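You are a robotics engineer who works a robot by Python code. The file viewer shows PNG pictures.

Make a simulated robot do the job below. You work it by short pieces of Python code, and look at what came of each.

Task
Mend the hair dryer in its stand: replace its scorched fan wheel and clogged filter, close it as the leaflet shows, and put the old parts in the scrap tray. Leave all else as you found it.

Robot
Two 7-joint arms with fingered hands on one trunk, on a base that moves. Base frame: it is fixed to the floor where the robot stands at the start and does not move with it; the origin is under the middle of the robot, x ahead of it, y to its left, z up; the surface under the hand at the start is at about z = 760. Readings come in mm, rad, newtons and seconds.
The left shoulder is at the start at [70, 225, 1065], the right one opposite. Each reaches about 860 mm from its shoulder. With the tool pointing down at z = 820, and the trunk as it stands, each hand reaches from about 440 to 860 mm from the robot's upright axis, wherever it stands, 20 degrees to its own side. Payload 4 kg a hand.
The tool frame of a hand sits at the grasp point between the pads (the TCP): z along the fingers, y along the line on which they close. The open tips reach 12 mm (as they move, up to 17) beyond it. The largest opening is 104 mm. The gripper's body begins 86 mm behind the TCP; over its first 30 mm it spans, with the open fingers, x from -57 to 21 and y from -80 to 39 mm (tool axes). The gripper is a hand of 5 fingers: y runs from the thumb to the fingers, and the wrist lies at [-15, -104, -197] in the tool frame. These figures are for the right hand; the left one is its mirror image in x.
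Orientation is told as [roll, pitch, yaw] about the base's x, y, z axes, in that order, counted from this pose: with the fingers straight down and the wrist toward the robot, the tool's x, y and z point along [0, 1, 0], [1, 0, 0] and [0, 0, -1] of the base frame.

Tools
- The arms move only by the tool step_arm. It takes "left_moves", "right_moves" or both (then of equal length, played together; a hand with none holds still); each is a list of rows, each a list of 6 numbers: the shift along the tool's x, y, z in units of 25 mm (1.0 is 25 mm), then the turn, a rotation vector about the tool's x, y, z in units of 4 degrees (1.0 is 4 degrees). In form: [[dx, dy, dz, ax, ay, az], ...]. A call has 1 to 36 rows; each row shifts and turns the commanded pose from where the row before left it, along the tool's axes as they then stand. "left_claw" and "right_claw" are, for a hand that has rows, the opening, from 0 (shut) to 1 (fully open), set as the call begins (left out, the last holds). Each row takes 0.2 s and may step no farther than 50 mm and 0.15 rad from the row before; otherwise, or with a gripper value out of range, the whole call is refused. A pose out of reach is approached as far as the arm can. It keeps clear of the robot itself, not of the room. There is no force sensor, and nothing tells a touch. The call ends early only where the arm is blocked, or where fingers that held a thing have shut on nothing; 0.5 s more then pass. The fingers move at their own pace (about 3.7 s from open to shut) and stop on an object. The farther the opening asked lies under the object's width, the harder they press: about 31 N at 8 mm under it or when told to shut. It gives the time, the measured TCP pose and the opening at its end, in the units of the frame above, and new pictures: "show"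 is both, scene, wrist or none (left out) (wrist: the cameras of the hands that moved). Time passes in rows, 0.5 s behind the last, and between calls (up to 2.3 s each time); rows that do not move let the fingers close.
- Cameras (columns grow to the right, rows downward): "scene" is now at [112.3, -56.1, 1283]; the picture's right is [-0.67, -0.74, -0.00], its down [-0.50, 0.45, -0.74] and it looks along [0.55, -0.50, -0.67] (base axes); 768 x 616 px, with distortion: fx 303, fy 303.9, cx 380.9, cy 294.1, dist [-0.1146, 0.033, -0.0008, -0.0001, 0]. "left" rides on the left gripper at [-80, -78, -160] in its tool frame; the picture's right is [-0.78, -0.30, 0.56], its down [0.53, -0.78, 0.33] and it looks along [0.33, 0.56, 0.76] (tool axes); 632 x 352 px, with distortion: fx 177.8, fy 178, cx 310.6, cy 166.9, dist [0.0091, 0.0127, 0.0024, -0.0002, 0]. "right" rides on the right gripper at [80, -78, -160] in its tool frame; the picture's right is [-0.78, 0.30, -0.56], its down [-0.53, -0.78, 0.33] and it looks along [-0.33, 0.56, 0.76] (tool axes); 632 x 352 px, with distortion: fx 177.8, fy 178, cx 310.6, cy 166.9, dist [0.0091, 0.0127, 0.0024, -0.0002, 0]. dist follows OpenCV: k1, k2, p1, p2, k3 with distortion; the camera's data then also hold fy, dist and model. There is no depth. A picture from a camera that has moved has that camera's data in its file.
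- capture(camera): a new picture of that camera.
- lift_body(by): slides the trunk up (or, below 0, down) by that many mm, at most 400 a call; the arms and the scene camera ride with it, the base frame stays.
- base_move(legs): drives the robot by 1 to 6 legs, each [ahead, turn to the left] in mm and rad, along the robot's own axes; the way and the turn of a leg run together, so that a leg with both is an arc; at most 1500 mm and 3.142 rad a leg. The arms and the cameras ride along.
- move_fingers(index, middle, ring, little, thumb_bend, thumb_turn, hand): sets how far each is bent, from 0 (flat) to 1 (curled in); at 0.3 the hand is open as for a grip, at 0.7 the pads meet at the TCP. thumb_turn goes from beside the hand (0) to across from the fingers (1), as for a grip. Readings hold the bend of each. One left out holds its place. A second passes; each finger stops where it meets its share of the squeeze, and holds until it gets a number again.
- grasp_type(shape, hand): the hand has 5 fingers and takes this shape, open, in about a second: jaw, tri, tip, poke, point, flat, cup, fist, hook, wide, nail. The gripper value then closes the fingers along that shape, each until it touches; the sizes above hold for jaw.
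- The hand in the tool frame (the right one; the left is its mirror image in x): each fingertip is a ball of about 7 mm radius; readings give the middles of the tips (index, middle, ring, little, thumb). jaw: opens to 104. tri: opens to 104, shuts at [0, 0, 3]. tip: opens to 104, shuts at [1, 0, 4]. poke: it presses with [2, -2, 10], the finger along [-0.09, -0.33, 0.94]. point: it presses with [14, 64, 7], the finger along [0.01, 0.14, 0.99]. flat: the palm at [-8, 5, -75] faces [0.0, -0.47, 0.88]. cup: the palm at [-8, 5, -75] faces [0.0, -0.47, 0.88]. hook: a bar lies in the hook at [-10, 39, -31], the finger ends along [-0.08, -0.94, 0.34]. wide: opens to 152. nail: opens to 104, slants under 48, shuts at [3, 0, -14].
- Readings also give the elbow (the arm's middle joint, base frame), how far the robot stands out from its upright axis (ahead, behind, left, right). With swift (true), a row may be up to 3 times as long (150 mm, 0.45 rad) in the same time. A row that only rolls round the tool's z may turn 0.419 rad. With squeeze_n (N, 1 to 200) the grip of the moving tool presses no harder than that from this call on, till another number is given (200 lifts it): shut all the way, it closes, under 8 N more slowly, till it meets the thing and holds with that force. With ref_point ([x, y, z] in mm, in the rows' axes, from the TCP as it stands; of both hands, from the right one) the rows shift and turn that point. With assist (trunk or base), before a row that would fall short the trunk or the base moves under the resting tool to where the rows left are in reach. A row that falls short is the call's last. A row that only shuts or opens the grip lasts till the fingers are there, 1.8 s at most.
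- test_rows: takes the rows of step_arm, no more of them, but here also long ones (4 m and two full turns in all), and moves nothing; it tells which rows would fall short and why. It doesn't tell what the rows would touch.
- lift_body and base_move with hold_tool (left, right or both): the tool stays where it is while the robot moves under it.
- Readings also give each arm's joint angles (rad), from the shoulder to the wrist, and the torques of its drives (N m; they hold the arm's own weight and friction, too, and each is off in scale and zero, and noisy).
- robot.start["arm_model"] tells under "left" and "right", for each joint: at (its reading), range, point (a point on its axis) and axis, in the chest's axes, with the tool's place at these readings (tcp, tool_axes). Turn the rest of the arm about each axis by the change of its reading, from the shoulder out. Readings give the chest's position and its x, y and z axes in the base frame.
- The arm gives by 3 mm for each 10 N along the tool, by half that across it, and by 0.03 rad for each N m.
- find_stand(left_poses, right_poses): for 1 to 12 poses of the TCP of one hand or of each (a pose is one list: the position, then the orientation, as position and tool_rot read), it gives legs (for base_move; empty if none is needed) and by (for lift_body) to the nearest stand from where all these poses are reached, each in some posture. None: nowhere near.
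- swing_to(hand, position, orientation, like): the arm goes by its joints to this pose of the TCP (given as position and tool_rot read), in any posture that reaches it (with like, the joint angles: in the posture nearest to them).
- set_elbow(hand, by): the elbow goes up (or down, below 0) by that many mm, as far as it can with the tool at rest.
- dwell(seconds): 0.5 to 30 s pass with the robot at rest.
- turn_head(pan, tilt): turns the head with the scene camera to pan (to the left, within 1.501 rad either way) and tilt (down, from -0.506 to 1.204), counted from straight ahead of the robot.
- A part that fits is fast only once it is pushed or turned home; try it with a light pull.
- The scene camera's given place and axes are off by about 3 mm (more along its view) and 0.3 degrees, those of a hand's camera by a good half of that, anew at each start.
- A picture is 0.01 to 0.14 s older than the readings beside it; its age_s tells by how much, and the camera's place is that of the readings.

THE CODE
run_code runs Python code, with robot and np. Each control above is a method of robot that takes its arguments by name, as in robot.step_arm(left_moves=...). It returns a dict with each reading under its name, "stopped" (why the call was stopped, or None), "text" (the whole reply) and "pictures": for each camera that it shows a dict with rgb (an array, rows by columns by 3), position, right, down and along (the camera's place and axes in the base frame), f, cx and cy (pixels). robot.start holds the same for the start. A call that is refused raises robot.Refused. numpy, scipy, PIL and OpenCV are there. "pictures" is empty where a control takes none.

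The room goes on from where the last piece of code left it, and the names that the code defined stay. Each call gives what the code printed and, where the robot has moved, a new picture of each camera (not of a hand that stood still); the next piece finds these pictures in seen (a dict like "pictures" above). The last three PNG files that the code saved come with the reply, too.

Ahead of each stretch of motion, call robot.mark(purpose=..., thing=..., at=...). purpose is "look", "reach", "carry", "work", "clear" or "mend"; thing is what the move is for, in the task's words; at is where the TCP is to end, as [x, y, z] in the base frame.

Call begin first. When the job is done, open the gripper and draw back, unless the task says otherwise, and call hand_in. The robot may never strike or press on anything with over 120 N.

Request:
begin()

```text
The code runs in /workdir/runs/start0.
time_s: 0.0
left_position: [617.4, -46.1, 1101.5]
left_tool_rot: [0.0, 0.0, 0.001]
left_width: 103.9
left_shape: jaw
left_bend: [0.3, 0.3, 0.3, 0.3, 0.3, 0.97]
left_fingertips: [[-6.6, 57.5, 3.1], [11.4, 58.7, 3.2], [28.2, 60.3, -0.2], [43.2, 57.7, -18.9], [0.3, -58.5, 1.7]]
left_joint angles: [1.518, -0.258, -0.494, 1.131, 0.243, -2.0, 0.614]
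left_joint torques: [19.38, -1.3, 3.51, 4.54, -0.2, 0.86, 0.11]
left_elbow: [384.8, 134.1, 1065.9]
right_position: [428.6, -449.5, 1079.5]
right_tool_rot: [0.001, -0.001, -0.001]
right_width: 103.6
right_shape: jaw
right_bend: [0.3, 0.3, 0.3, 0.3, 0.3, 0.97]
right_fingertips: [[6.7, 58.4, 2.9], [-10.8, 59.2, 4.0], [-28.5, 58.5, 0.2], [-42.6, 57.1, -19.3], [-0.2, -58.7, 2.0]]
right_joint angles: [0.452, 1.868, 0.019, 1.89, 1.798, -1.312, 0.321]
right_joint torques: [4.78, 11.59, 5.74, -2.18, -0.26, 0.71, 0.08]
right_elbow: [44.3, -542.6, 1164.6]
trunk travel left (down, up): [-560.0, 380.0]
robot x, y, heading: [-3.4, -1.2, -0.002]
stands out: [693.0, 270.0, 308.0, 612.0]
chest position: [0.6, -0.6, 1065.3]
chest axes: [[1.0, 0.0, -0.0002], [0.0, 1.0, 0.0002], [0.0002, -0.0002, 1.0]]
head pan, tilt: [-0.731, 0.737]
at 0 s; pictures: scene, right, left
```

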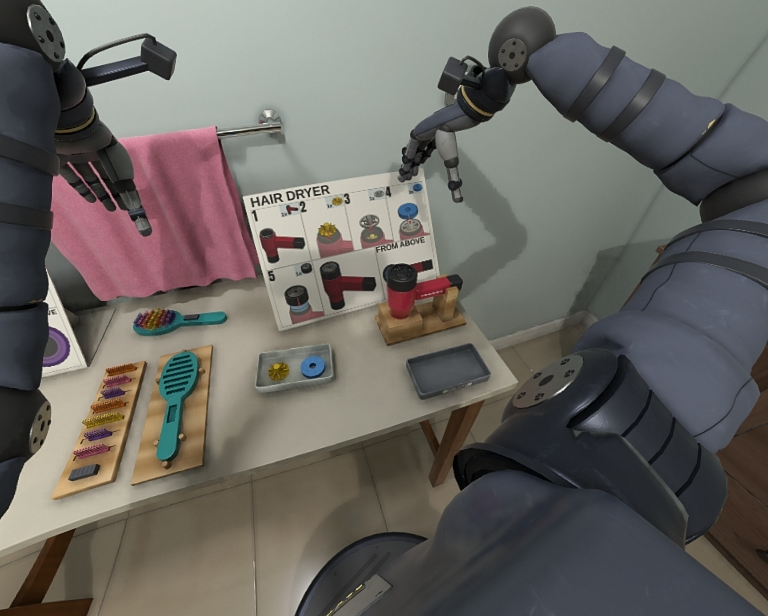

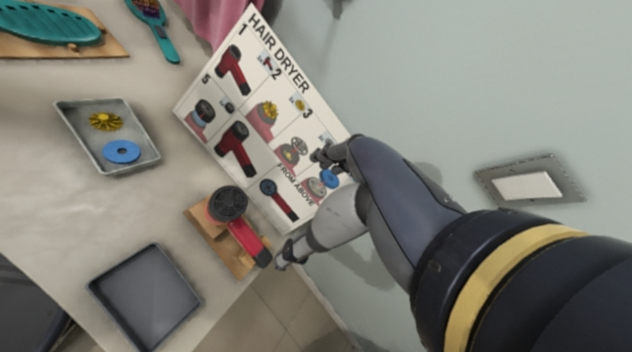

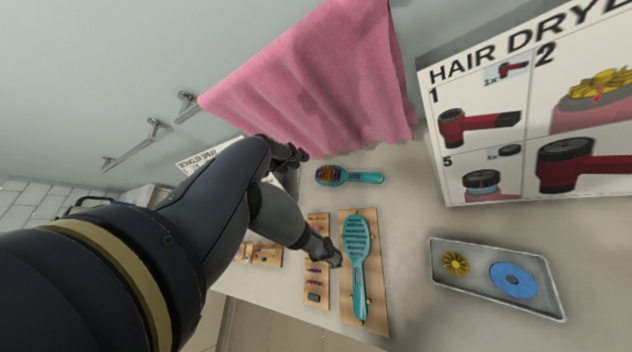

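```python
from PIL import Image
import cv2
print(robot.start.keys())
P=robot.start['pictures']
for k,v in P.items():
    print(k,{a:(b if a!='rgb' else b.shape) for a,b in v.items()})
def crop(p,box,s,name):
    im=Image.fromarray(p['rgb'] if isinstance(p,dict) else p).crop(box)
    im=im.resize((int(im.width*s),int(im.height*s)),Image.LANCZOS); im.save(name)
crop(P['scene'],(235,160,475,350),5,'a.png')
crop(P['right'],(160,0,370,290),4,'b.png')
crop(P['left'],(410,0,632,340),4,'c.png')
print(robot.start['arm_model'])
```

```text
dict_keys(['stopped', 'text', 'time_s', 'left_position', 'left_tool_rot', 'left_width', 'left_shape', 'left_bend', 'left_fingertips', 'left_joint angles', 'left_joint torques', 'left_elbow', 'right_position', 'right_tool_rot', 'right_width', 'right_shape', 'right_bend', 'right_fingertips', 'right_joint angles', 'right_joint torques', 'right_elbow', 'trunk travel left (down, up)', 'robot x, y, heading', 'stands out', 'chest position', 'chest axes', 'head pan, tilt', 'pictures', 'arm_model'])
scene {'position': array([ 112.3,  -56.1, 1283. ]), 'right': array([-6.684e-01, -7.438e-01, -1.000e-04]), 'down': array([-0.4997,  0.449 , -0.7408]), 'along': array([ 0.551 , -0.4951, -0.6718]), 'f': 303.0, 'cx': 380.9, 'cy': 294.1, 'fy': 303.9, 'dist': array([-1.146e-01,  3.300e-02, -8.000e-04, -1.000e-04,  0.000e+00]), 'model': 'radial', 'age_s': 0.081, 'rgb': (616, 768, 3)}
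right {'position': array([ 350. , -367.7, 1239.3]), 'right': array([ 0.2952, -0.7763,  0.5569]), 'down': array([-0.7774, -0.534 , -0.3324]), 'along': array([ 0.5554, -0.3349, -0.7612]), 'f': 177.8, 'cx': 310.6, 'cy': 166.9, 'fy': 178.0, 'dist': array([ 0.0091,  0.0127,  0.0024, -0.0002,  0.    ]), 'model': 'radial', 'age_s': 0.114, 'rgb': (352, 632, 3)}
left {'position': array([ 540.5, -128.4, 1261.1]), 'right': array([-0.2951, -0.7763, -0.557 ]), 'down': array([-0.7773,  0.5342, -0.3325]), 'along': array([ 0.5557,  0.3348, -0.761 ]), 'f': 177.8, 'cx': 310.6, 'cy': 166.9, 'fy': 178.0, 'dist': array([ 0.0091,  0.0127,  0.0024, -0.0002,  0.    ]), 'model': 'radial', 'age_s': 0.102, 'rgb': (352, 632, 3)}
{'left': {'at': [1.51756, -0.25813, -0.49445, 1.13045, 0.2426, -1.99945, 0.61401], 'range': [[-1.15192, 2.96706], [-0.40143, 2.56563], [-2.56563, 2.56563], [0.03491, 2.51327], [-2.86234, 2.86234], [-2.00713, 2.00713], [-3.00197, 3.00197]], 'point': [[69.8, 155.3, 0.0], [69.8, 225.3, 0.0], [165.4, 200.0, -5.0], [387.0, 131.8, 0.9], [439.2, 79.2, 69.7], [511.8, -31.2, 233.9], [544.9, -31.2, 190.0]], 'axis': [[0.0, -1.0, 0.0002], [0.053, 0.0002, 0.9986], [-0.9655, 0.2553, 0.0512], [-0.2495, -0.8511, -0.4618], [-0.3442, 0.5237, -0.7792], [-0.4596, -0.8177, -0.3465], [-0.6015, -0.0005, 0.7989]], 'slides': [False, False, False, False, False, False, False], 'tcp': [616.1, -46.2, 36.7], 'tool_axes': [[-0.0008, 1.0, 0.0], [1.0, 0.0008, -0.0004], [-0.0004, 0.0, -1.0]]}, 'right': {'at': [0.45204, 1.86698, 0.0199, 1.88967, 1.79769, -1.31284, 0.32184], 'range': [[-1.15192, 2.96706], [-0.40143, 2.56563], [-2.56563, 2.56563], [0.03491, 2.51327], [-2.86234, 2.86234], [-2.00713, 2.00713], [-3.00197, 3.00197]], 'point': [[69.8, -154.7, 0.1], [69.8, -224.7, 0.1], [57.2, -319.4, 26.1], [45.6,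 -540.2, 95.9], [136.6, -528.1, 138.3], [323.4, -463.7, 211.8], [356.5, -463.7, 167.9]], 'axis': [[0.0, -1.0, 0.0002], [-0.8995, -0.0001, -0.4369], [-0.1275, -0.9564, 0.2627], [-0.4357, 0.2919, 0.8515], [0.8861, 0.3055, 0.3486], [0.2522, -0.9488, 0.1902], [0.6021, 0.0, -0.7984]], 'slides': [False, False, False, False, False, False, False], 'tcp': [427.9, -448.7, 14.6], 'tool_axes': [[0.0003, 1.0, 0.0002], [1.0, -0.0003, 0.0003], [0.0003, 0.0002, -1.0]]}}
at 0 s; pictures: a.png, b.png, c.png
```

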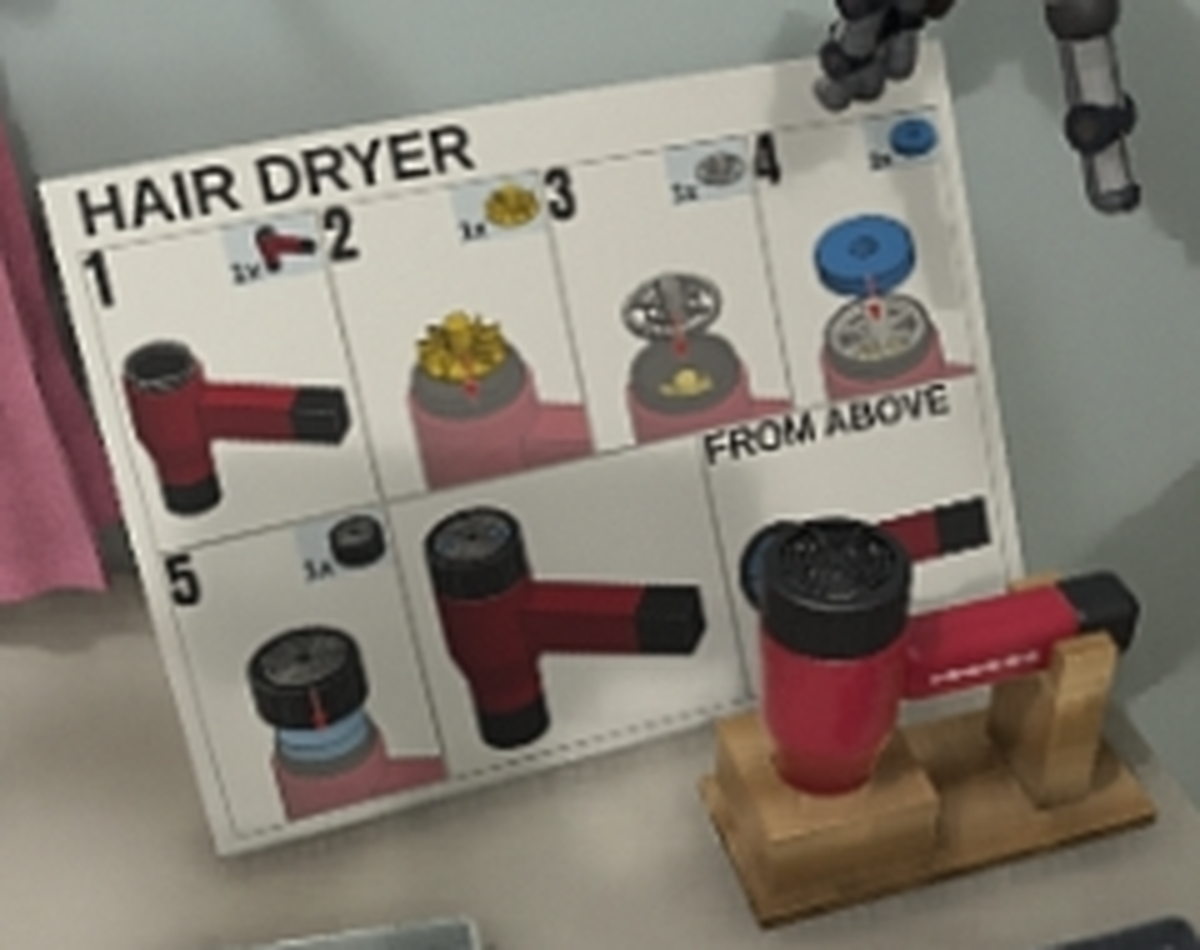

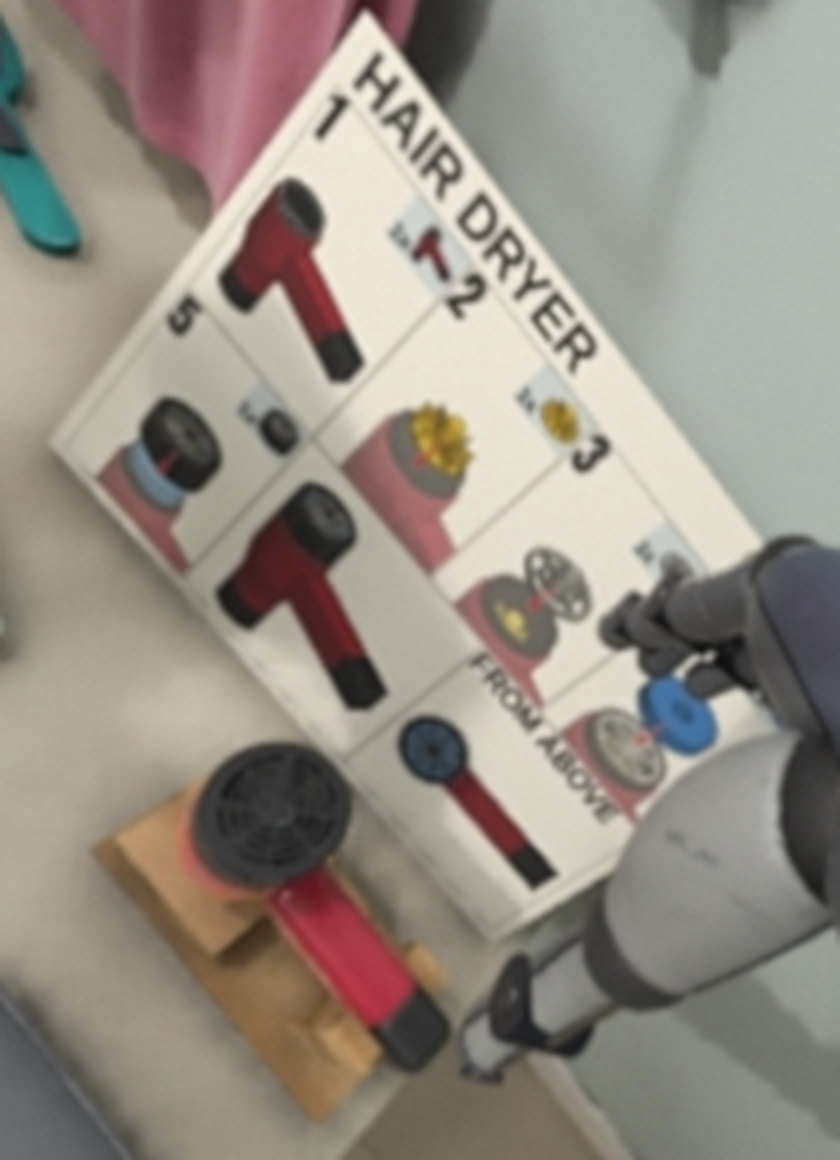

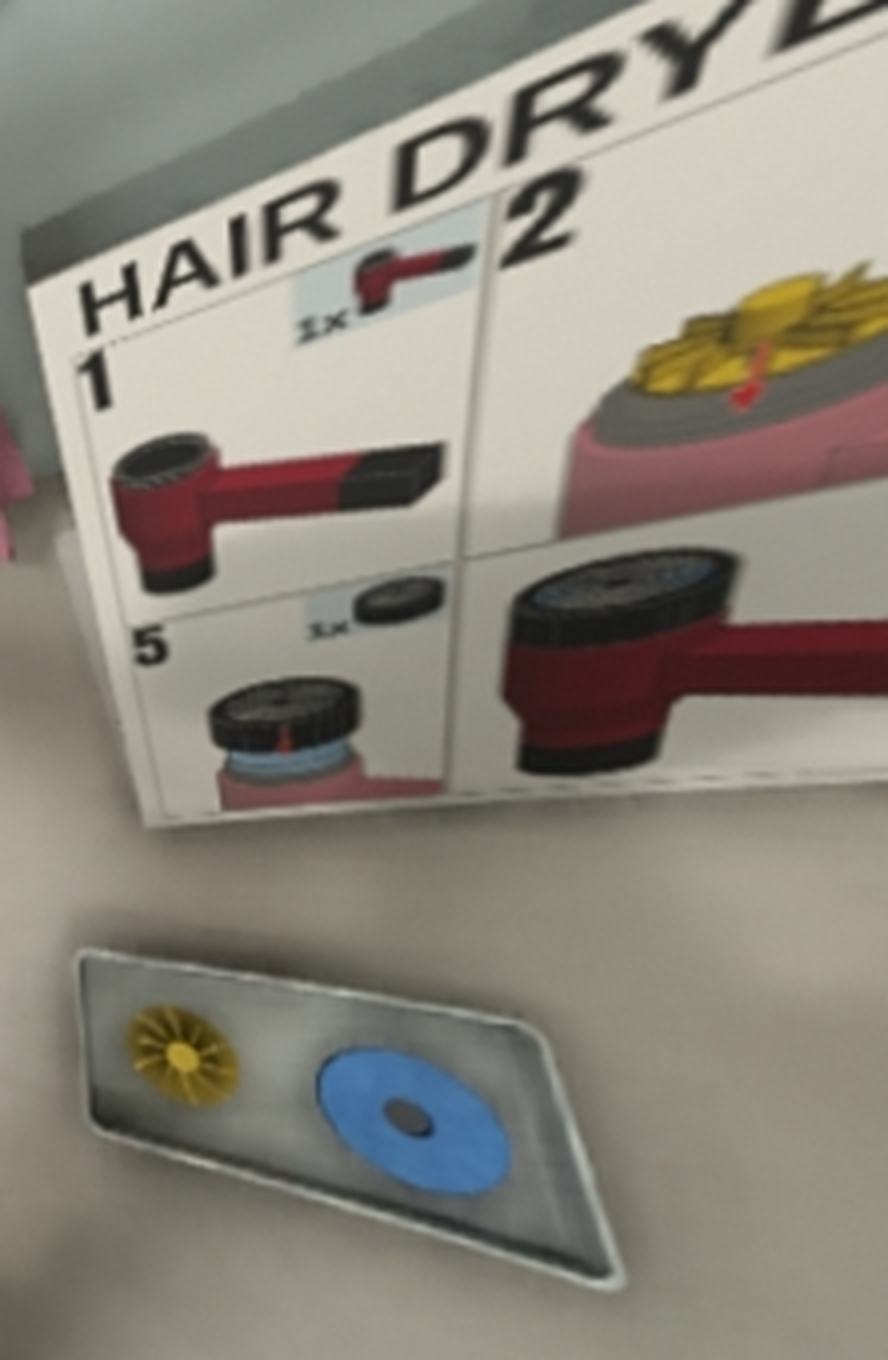

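```python
from scipy.spatial.transform import Rotation as Rot
from PIL import ImageDraw
np.set_printoptions(precision=2,suppress=True,linewidth=160)
def K(p): return np.array([[p['f'],0,p['cx']],[0,p.get('fy',p['f']),p['cy']],[0,0,1.]])
def Rc(p): return np.array([p['right'],p['down'],p['along']],float)
def ray(p,uv):
    n=cv2.undistortPointsIter(np.array([[uv]],float),K(p),np.array(p['dist'],float),None,None,(3,100,1e-9))[0,0]
    d=Rc(p).T@np.array([n[0],n[1],1]); return d/np.linalg.norm(d)
def onz(p,uv,z):
    d=ray(p,uv); o=np.array(p['position']); return o+d*(z-o[2])/d[2]
def proj(p,X):
    X=np.atleast_2d(np.array(X,float)); c=(X-p['position'])@Rc(p).T
    uv,_=cv2.projectPoints(c,np.zeros(3),np.zeros(3),K(p),np.array(p['dist'],float)); return uv[:,0]
def tri(*obs):
    A=np.zeros((3,3));b=np.zeros(3)
    for p,uv in obs:
        d=ray(p,uv);M=np.eye(3)-np.outer(d,d);A+=M;b+=M@p['position']
    X=np.linalg.solve(A,b); return X,[ (proj(p,X)[0]-uv).round(1) for p,uv in obs]
def view(p,box,s,name,curves=(),grid=10):
    x0,y0,x1,y1=box
    im=Image.fromarray(p['rgb']).crop(box).resize((int((x1-x0)*s),int((y1-y0)*s)),Image.BICUBIC)
    d=ImageDraw.Draw(im)
    if grid:
        for x in range((x0//grid+1)*grid,x1,grid):
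            X=(x+.5-x0)*s; d.line([(X,0),(X,8)],fill='yellow'); d.text((X+2,8),str(x),fill='yellow')
        for y in range((y0//grid+1)*grid,y1,grid):
            Y=(y+.5-y0)*s; d.line([(0,Y),(8,Y)],fill='yellow'); d.text((10,Y-4),str(y),fill='yellow')
    for c in curves:
        uv=(proj(p,c)+.5-[x0,y0])*s
        for u,v in uv: d.ellipse([u-1,v-1,u+1,v+1],fill='lime')
    if name: im.save(name)
    return im
def circ(c,r,n=48):
    t=np.linspace(0,2*np.pi,n,endpoint=False); return np.c_[c[0]+r*np.cos(t),c[1]+r*np.sin(t),np.full(n,c[2])]
def ortho(p,c,half,z,s=4,name=None,step=10):
    n=int(2*half*s); a=(np.arange(n)+.5)/s-half
    X,Y=np.meshgrid(c[0]-a,c[1]-a,indexing='ij')
    uv=proj(p,np.c_[X.ravel(),Y.ravel(),np.full(n*n,z)]).astype(np.float32).reshape(n,n,2)
    im=Image.fromarray(cv2.remap(p['rgb'],uv[...,0],uv[...,1],cv2.INTER_CUBIC)); d=ImageDraw.Draw(im)
    for x in range(int(np.ceil((c[0]-half)/step)*step),int(c[0]+half),step):
        r=(c[0]+half-x)*s; d.line([(0,r),(6,r)],fill='yellow'); d.text((8,r-5),str(x),fill='yellow')
    for y in range(int(np.ceil((c[1]-half)/step)*step),int(c[1]+half),step):
        q=(c[1]+half-y)*s; d.line([(q,0),(q,6)],fill='yellow'); d.text((q-10,8),str(y),fill='yellow')
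    if name: im.save(name)
    return im
def hcat(ims,name):
    W=sum(i.width for i in ims);H=max(i.height for i in ims);o=Image.new('RGB',(W,H));x=0
    for i in ims:o.paste(i,(x,0));x+=i.width
    o.save(name)
S0,R0,L0=P['scene'],P['right'],P['left']
view(S0,(365,245,505,410),7,'a.png')
view(R0,(170,170,290,290),8,'b.png')
hcat([view(S0,(245,335,345,400),7,None),view(R0,(45,90,170,185),6,None)],'c.png')
```

```text
at 0 s; pictures: a.png, b.png, c.png
```

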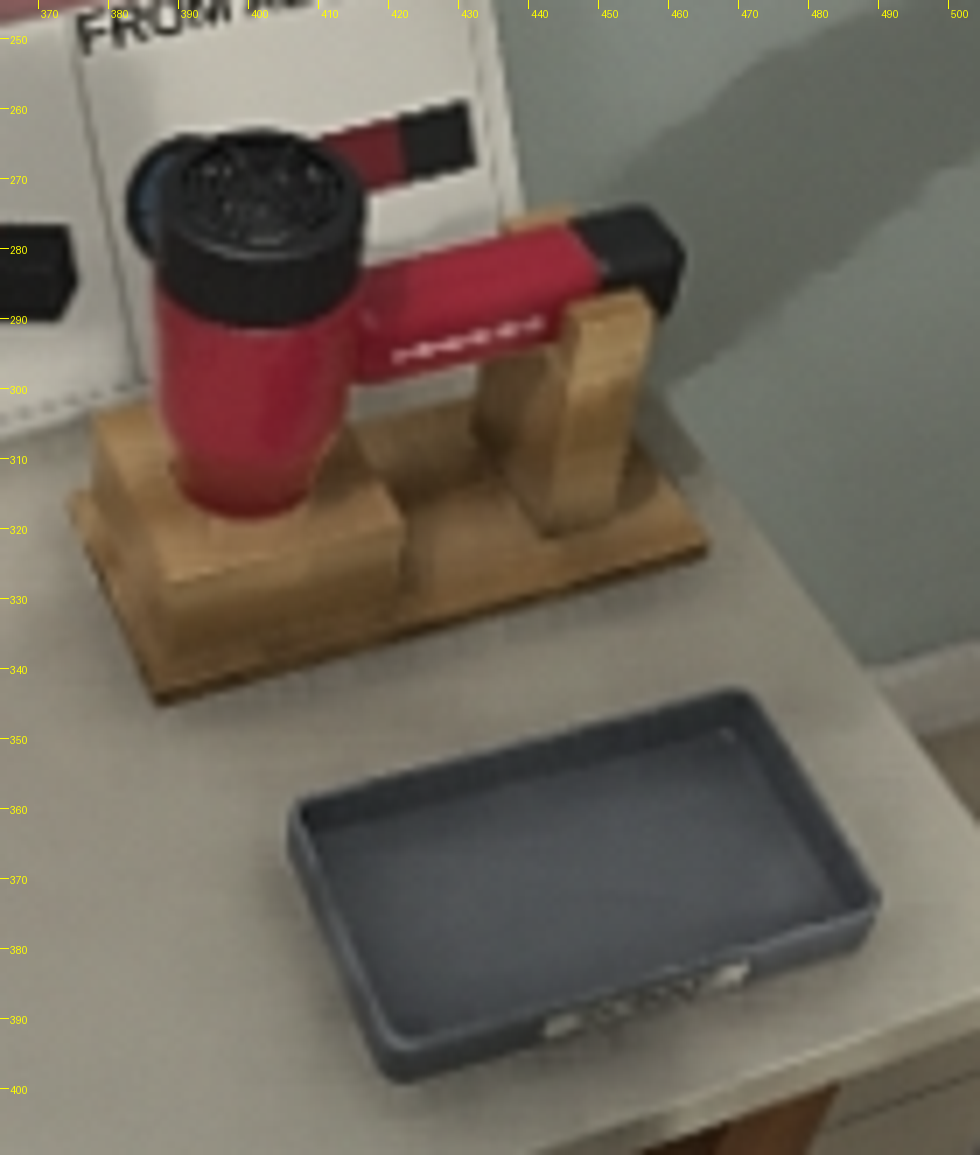

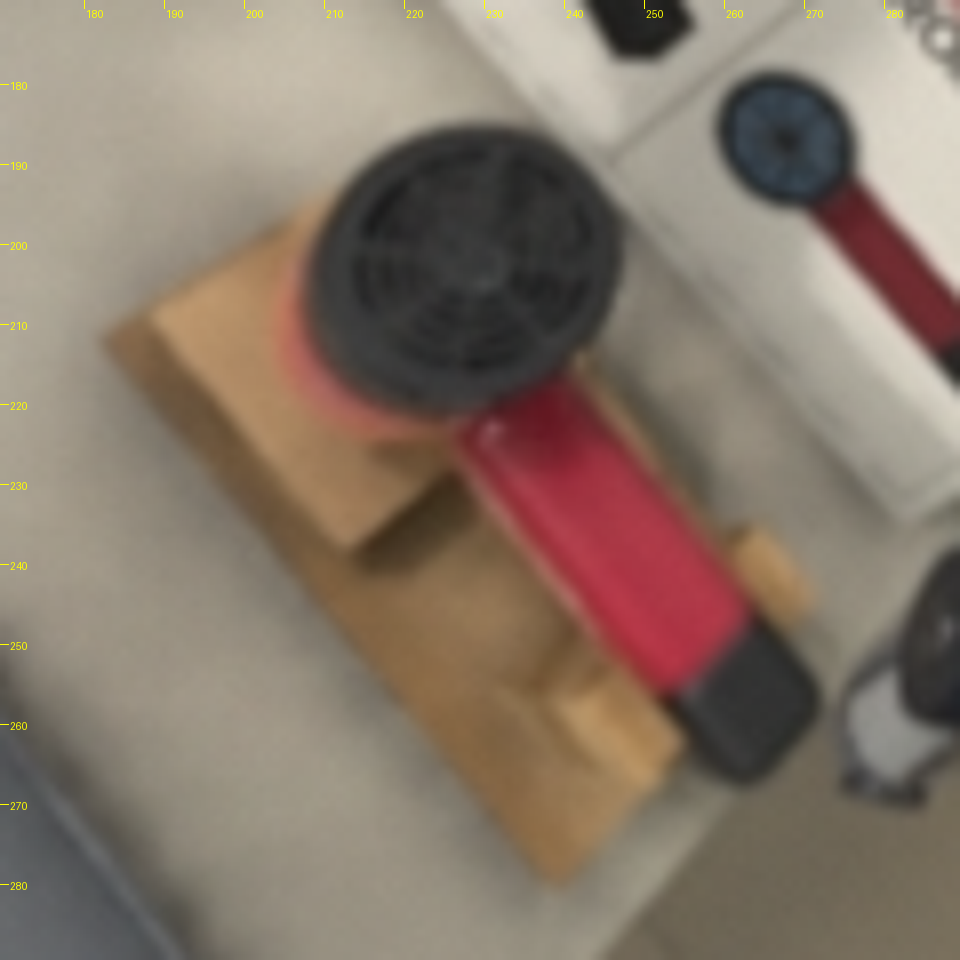

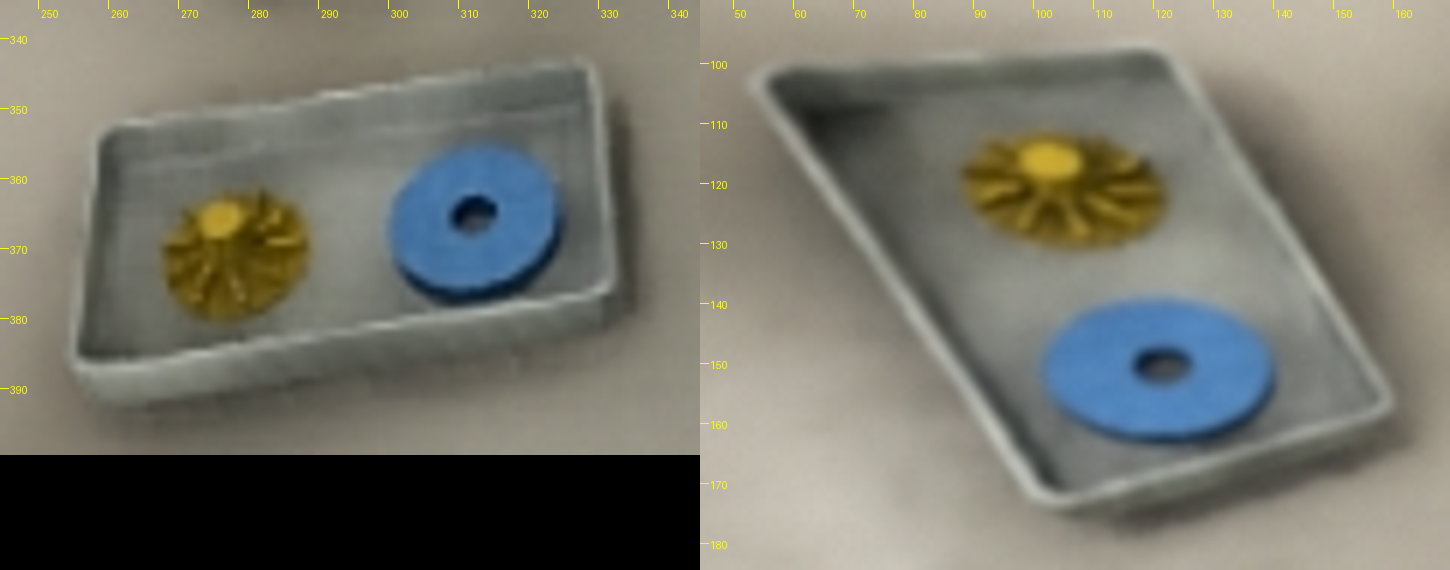

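```python
print('cap',tri((S0,(402,271.5)),(R0,(228.7,201.5))))
print('fan hub',tri((S0,(276,365.7)),(R0,(103,116.2)),(L0,(455,263.7))))
print('filter',tri((S0,(312.2,365.3)),(R0,(121.6,150.2)),(L0,(511.5,279))))
print('stand corner',tri((S0,(387.3,343.7)),(R0,(182,212))), tri((S0,(465.7,322.3)),(R0,(239.3,281))))
print('block corner',tri((S0,(388.3,327.5)),(R0,(188,209))), tri((S0,(422,318.5)),(R0,(212.7,238.2))))
print('tray',tri((S0,(255,386)),(R0,(53.5,103))),tri((S0,(332,376)),(R0,(102,173))),tri((S0,(329,343)),(R0,(159.5,157))),tri((S0,(259,353)),(R0,(121.5,97.5))))
for uv in [(406,359.5),(471,343),(490,373),(420,394)]: print('scrap',onz(S0,uv,780))
hcat([ortho(S0,(480,-350),260,760,1.7,None,50),ortho(R0,(480,-350),260,760,1.7,None,50)],'a.png')
# leaflet
TL=tri((S0,(242.5,196)),(R0,(251,2)),(L0,(416.5,71.5)));BL=tri((S0,(278.5,331)),(R0,(172,110)),(L0,(446,206.5)))
print(TL,BL)
```

```text
cap (array([ 427.44, -392.14,  925.42]), [array([-0.6, -0.1]), array([0.1, 0.7])])
fan hub (array([ 506.1 , -127.58,  782.69]), [array([-1. ,  0.1]), array([2.7, 0.4]), array([0.8, 1.7])])
filter (array([ 466.26, -185.22,  773.22]), [array([-1.2,  0. ]), array([2.5, 0.4]), array([1.3, 2.2])])
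stand corner (array([ 405.19, -335.82,  774.48]), [array([-0.6, -0.1]), array([0. , 0.7])]) (array([ 328.88, -510.44,  774.59]), [array([-0.3,  0. ]), array([0.1, 0.4])])
block corner (array([ 409.67, -343.31,  816.32]), [array([-0.1, -0. ]), array([0. , 0.2])]) (array([ 379.72, -411.42,  818.28]), [array([-0.4, -0. ]), array([0.1, 0.5])])
tray (array([486.23, -76.47, 786.47]), [array([0.4, 0.2]), array([-0. , -0.4])]) (array([ 411.9 , -197.94,  786.45]), [array([-1. , -0.4]), array([0. , 1.2])]) (array([ 479.87, -239.38,  787.96]), [array([-0.7, -0.3]), array([0. , 0.8])]) (array([ 554.43, -116.45,  785.86]), [array([-0.2, -0.2]), array([0. , 0.3])])
scrap [ 346.19 -334.01  780.  ]
scrap [ 282.36 -466.01  780.  ]
scrap [ 211.81 -432.32  780.  ]
scrap [ 274.67 -298.38  780.  ]
(array([ 741.87, -232.73, 1025.91]), [array([-1.1, -0.3]), array([1.4, 0.3]), array([0.9, 1.7])]) (array([ 603.01, -180.35,  763.81]), [array([-0.9, -0.2]), array([1.4, 0.4]), array([0.4, 1.1])])
at 0 s; pictures: a.png
```

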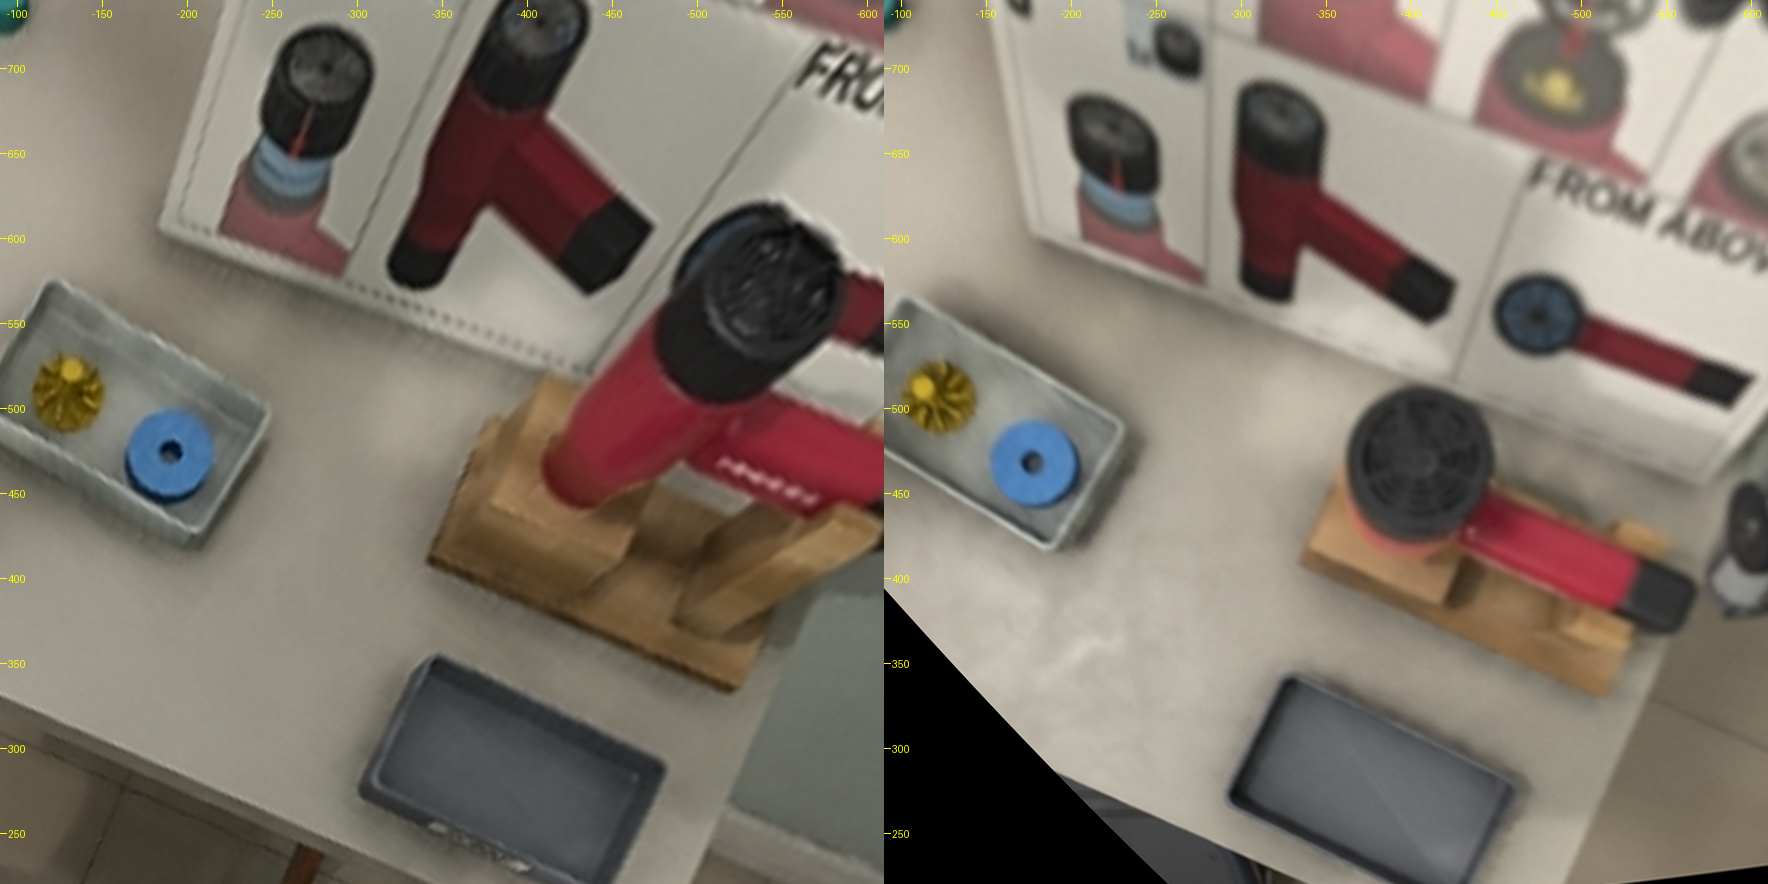

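```python
def cap(cam,n=1):
    ps=[robot.capture(camera=cam) for _ in range(n)]
    ps=[q['pictures'][cam] for q in ps]
    p=dict(ps[-1]); p['rgb']=np.mean([q['rgb'] for q in ps],0).round().astype(np.uint8); return p
S1,R1,L1=cap('scene',6),cap('right',6),cap('left',6)
for a,b in((S0,S1),(R0,R1),(L0,L1)): print(a['position'],b['position'],a['along'],b['along'])
tl,bl=TL[0],BL[0]
br=onz(R0,(283,235),763); print(br)
ex=(br-bl)/np.linalg.norm(br-bl); ey=bl-tl; print(ex@ey/np.linalg.norm(ey),np.linalg.norm(ey),np.linalg.norm(br-bl)); ey/=np.linalg.norm(ey)
def leaf(p,s=4,box=(0,0,430,305)):
    U,V=np.meshgrid(np.arange(box[0]*s,box[2]*s)/s,np.arange(box[1]*s,box[3]*s)/s)
    X=tl+U[...,None]*ex+V[...,None]*ey
    uv=proj(p,X.reshape(-1,3)).astype(np.float32).reshape(*U.shape,2)
    return Image.fromarray(cv2.remap(p['rgb'],uv[...,0],uv[...,1],cv2.INTER_LANCZOS4))
leaf(S1).save('a.png');leaf(R1).save('b.png');leaf(L1).save('c.png')
```

```text
[ 112.3  -56.1 1283. ] [ 112.3  -56.1 1283. ] [ 0.55 -0.5  -0.67] [ 0.55 -0.5  -0.67]
[ 350.  -367.7 1239.3] [ 350.  -367.7 1239.3] [ 0.56 -0.33 -0.76] [ 0.56 -0.33 -0.76]
[ 540.5 -128.4 1261.1] [ 540.5 -128.4 1261.1] [ 0.56  0.33 -0.76] [ 0.56  0.33 -0.76]
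[ 454.55 -572.23  763.  ]
0.0023741644377609627 301.1998766996446 419.0588374203693
at 0 s; pictures: a.png, b.png, c.png
```

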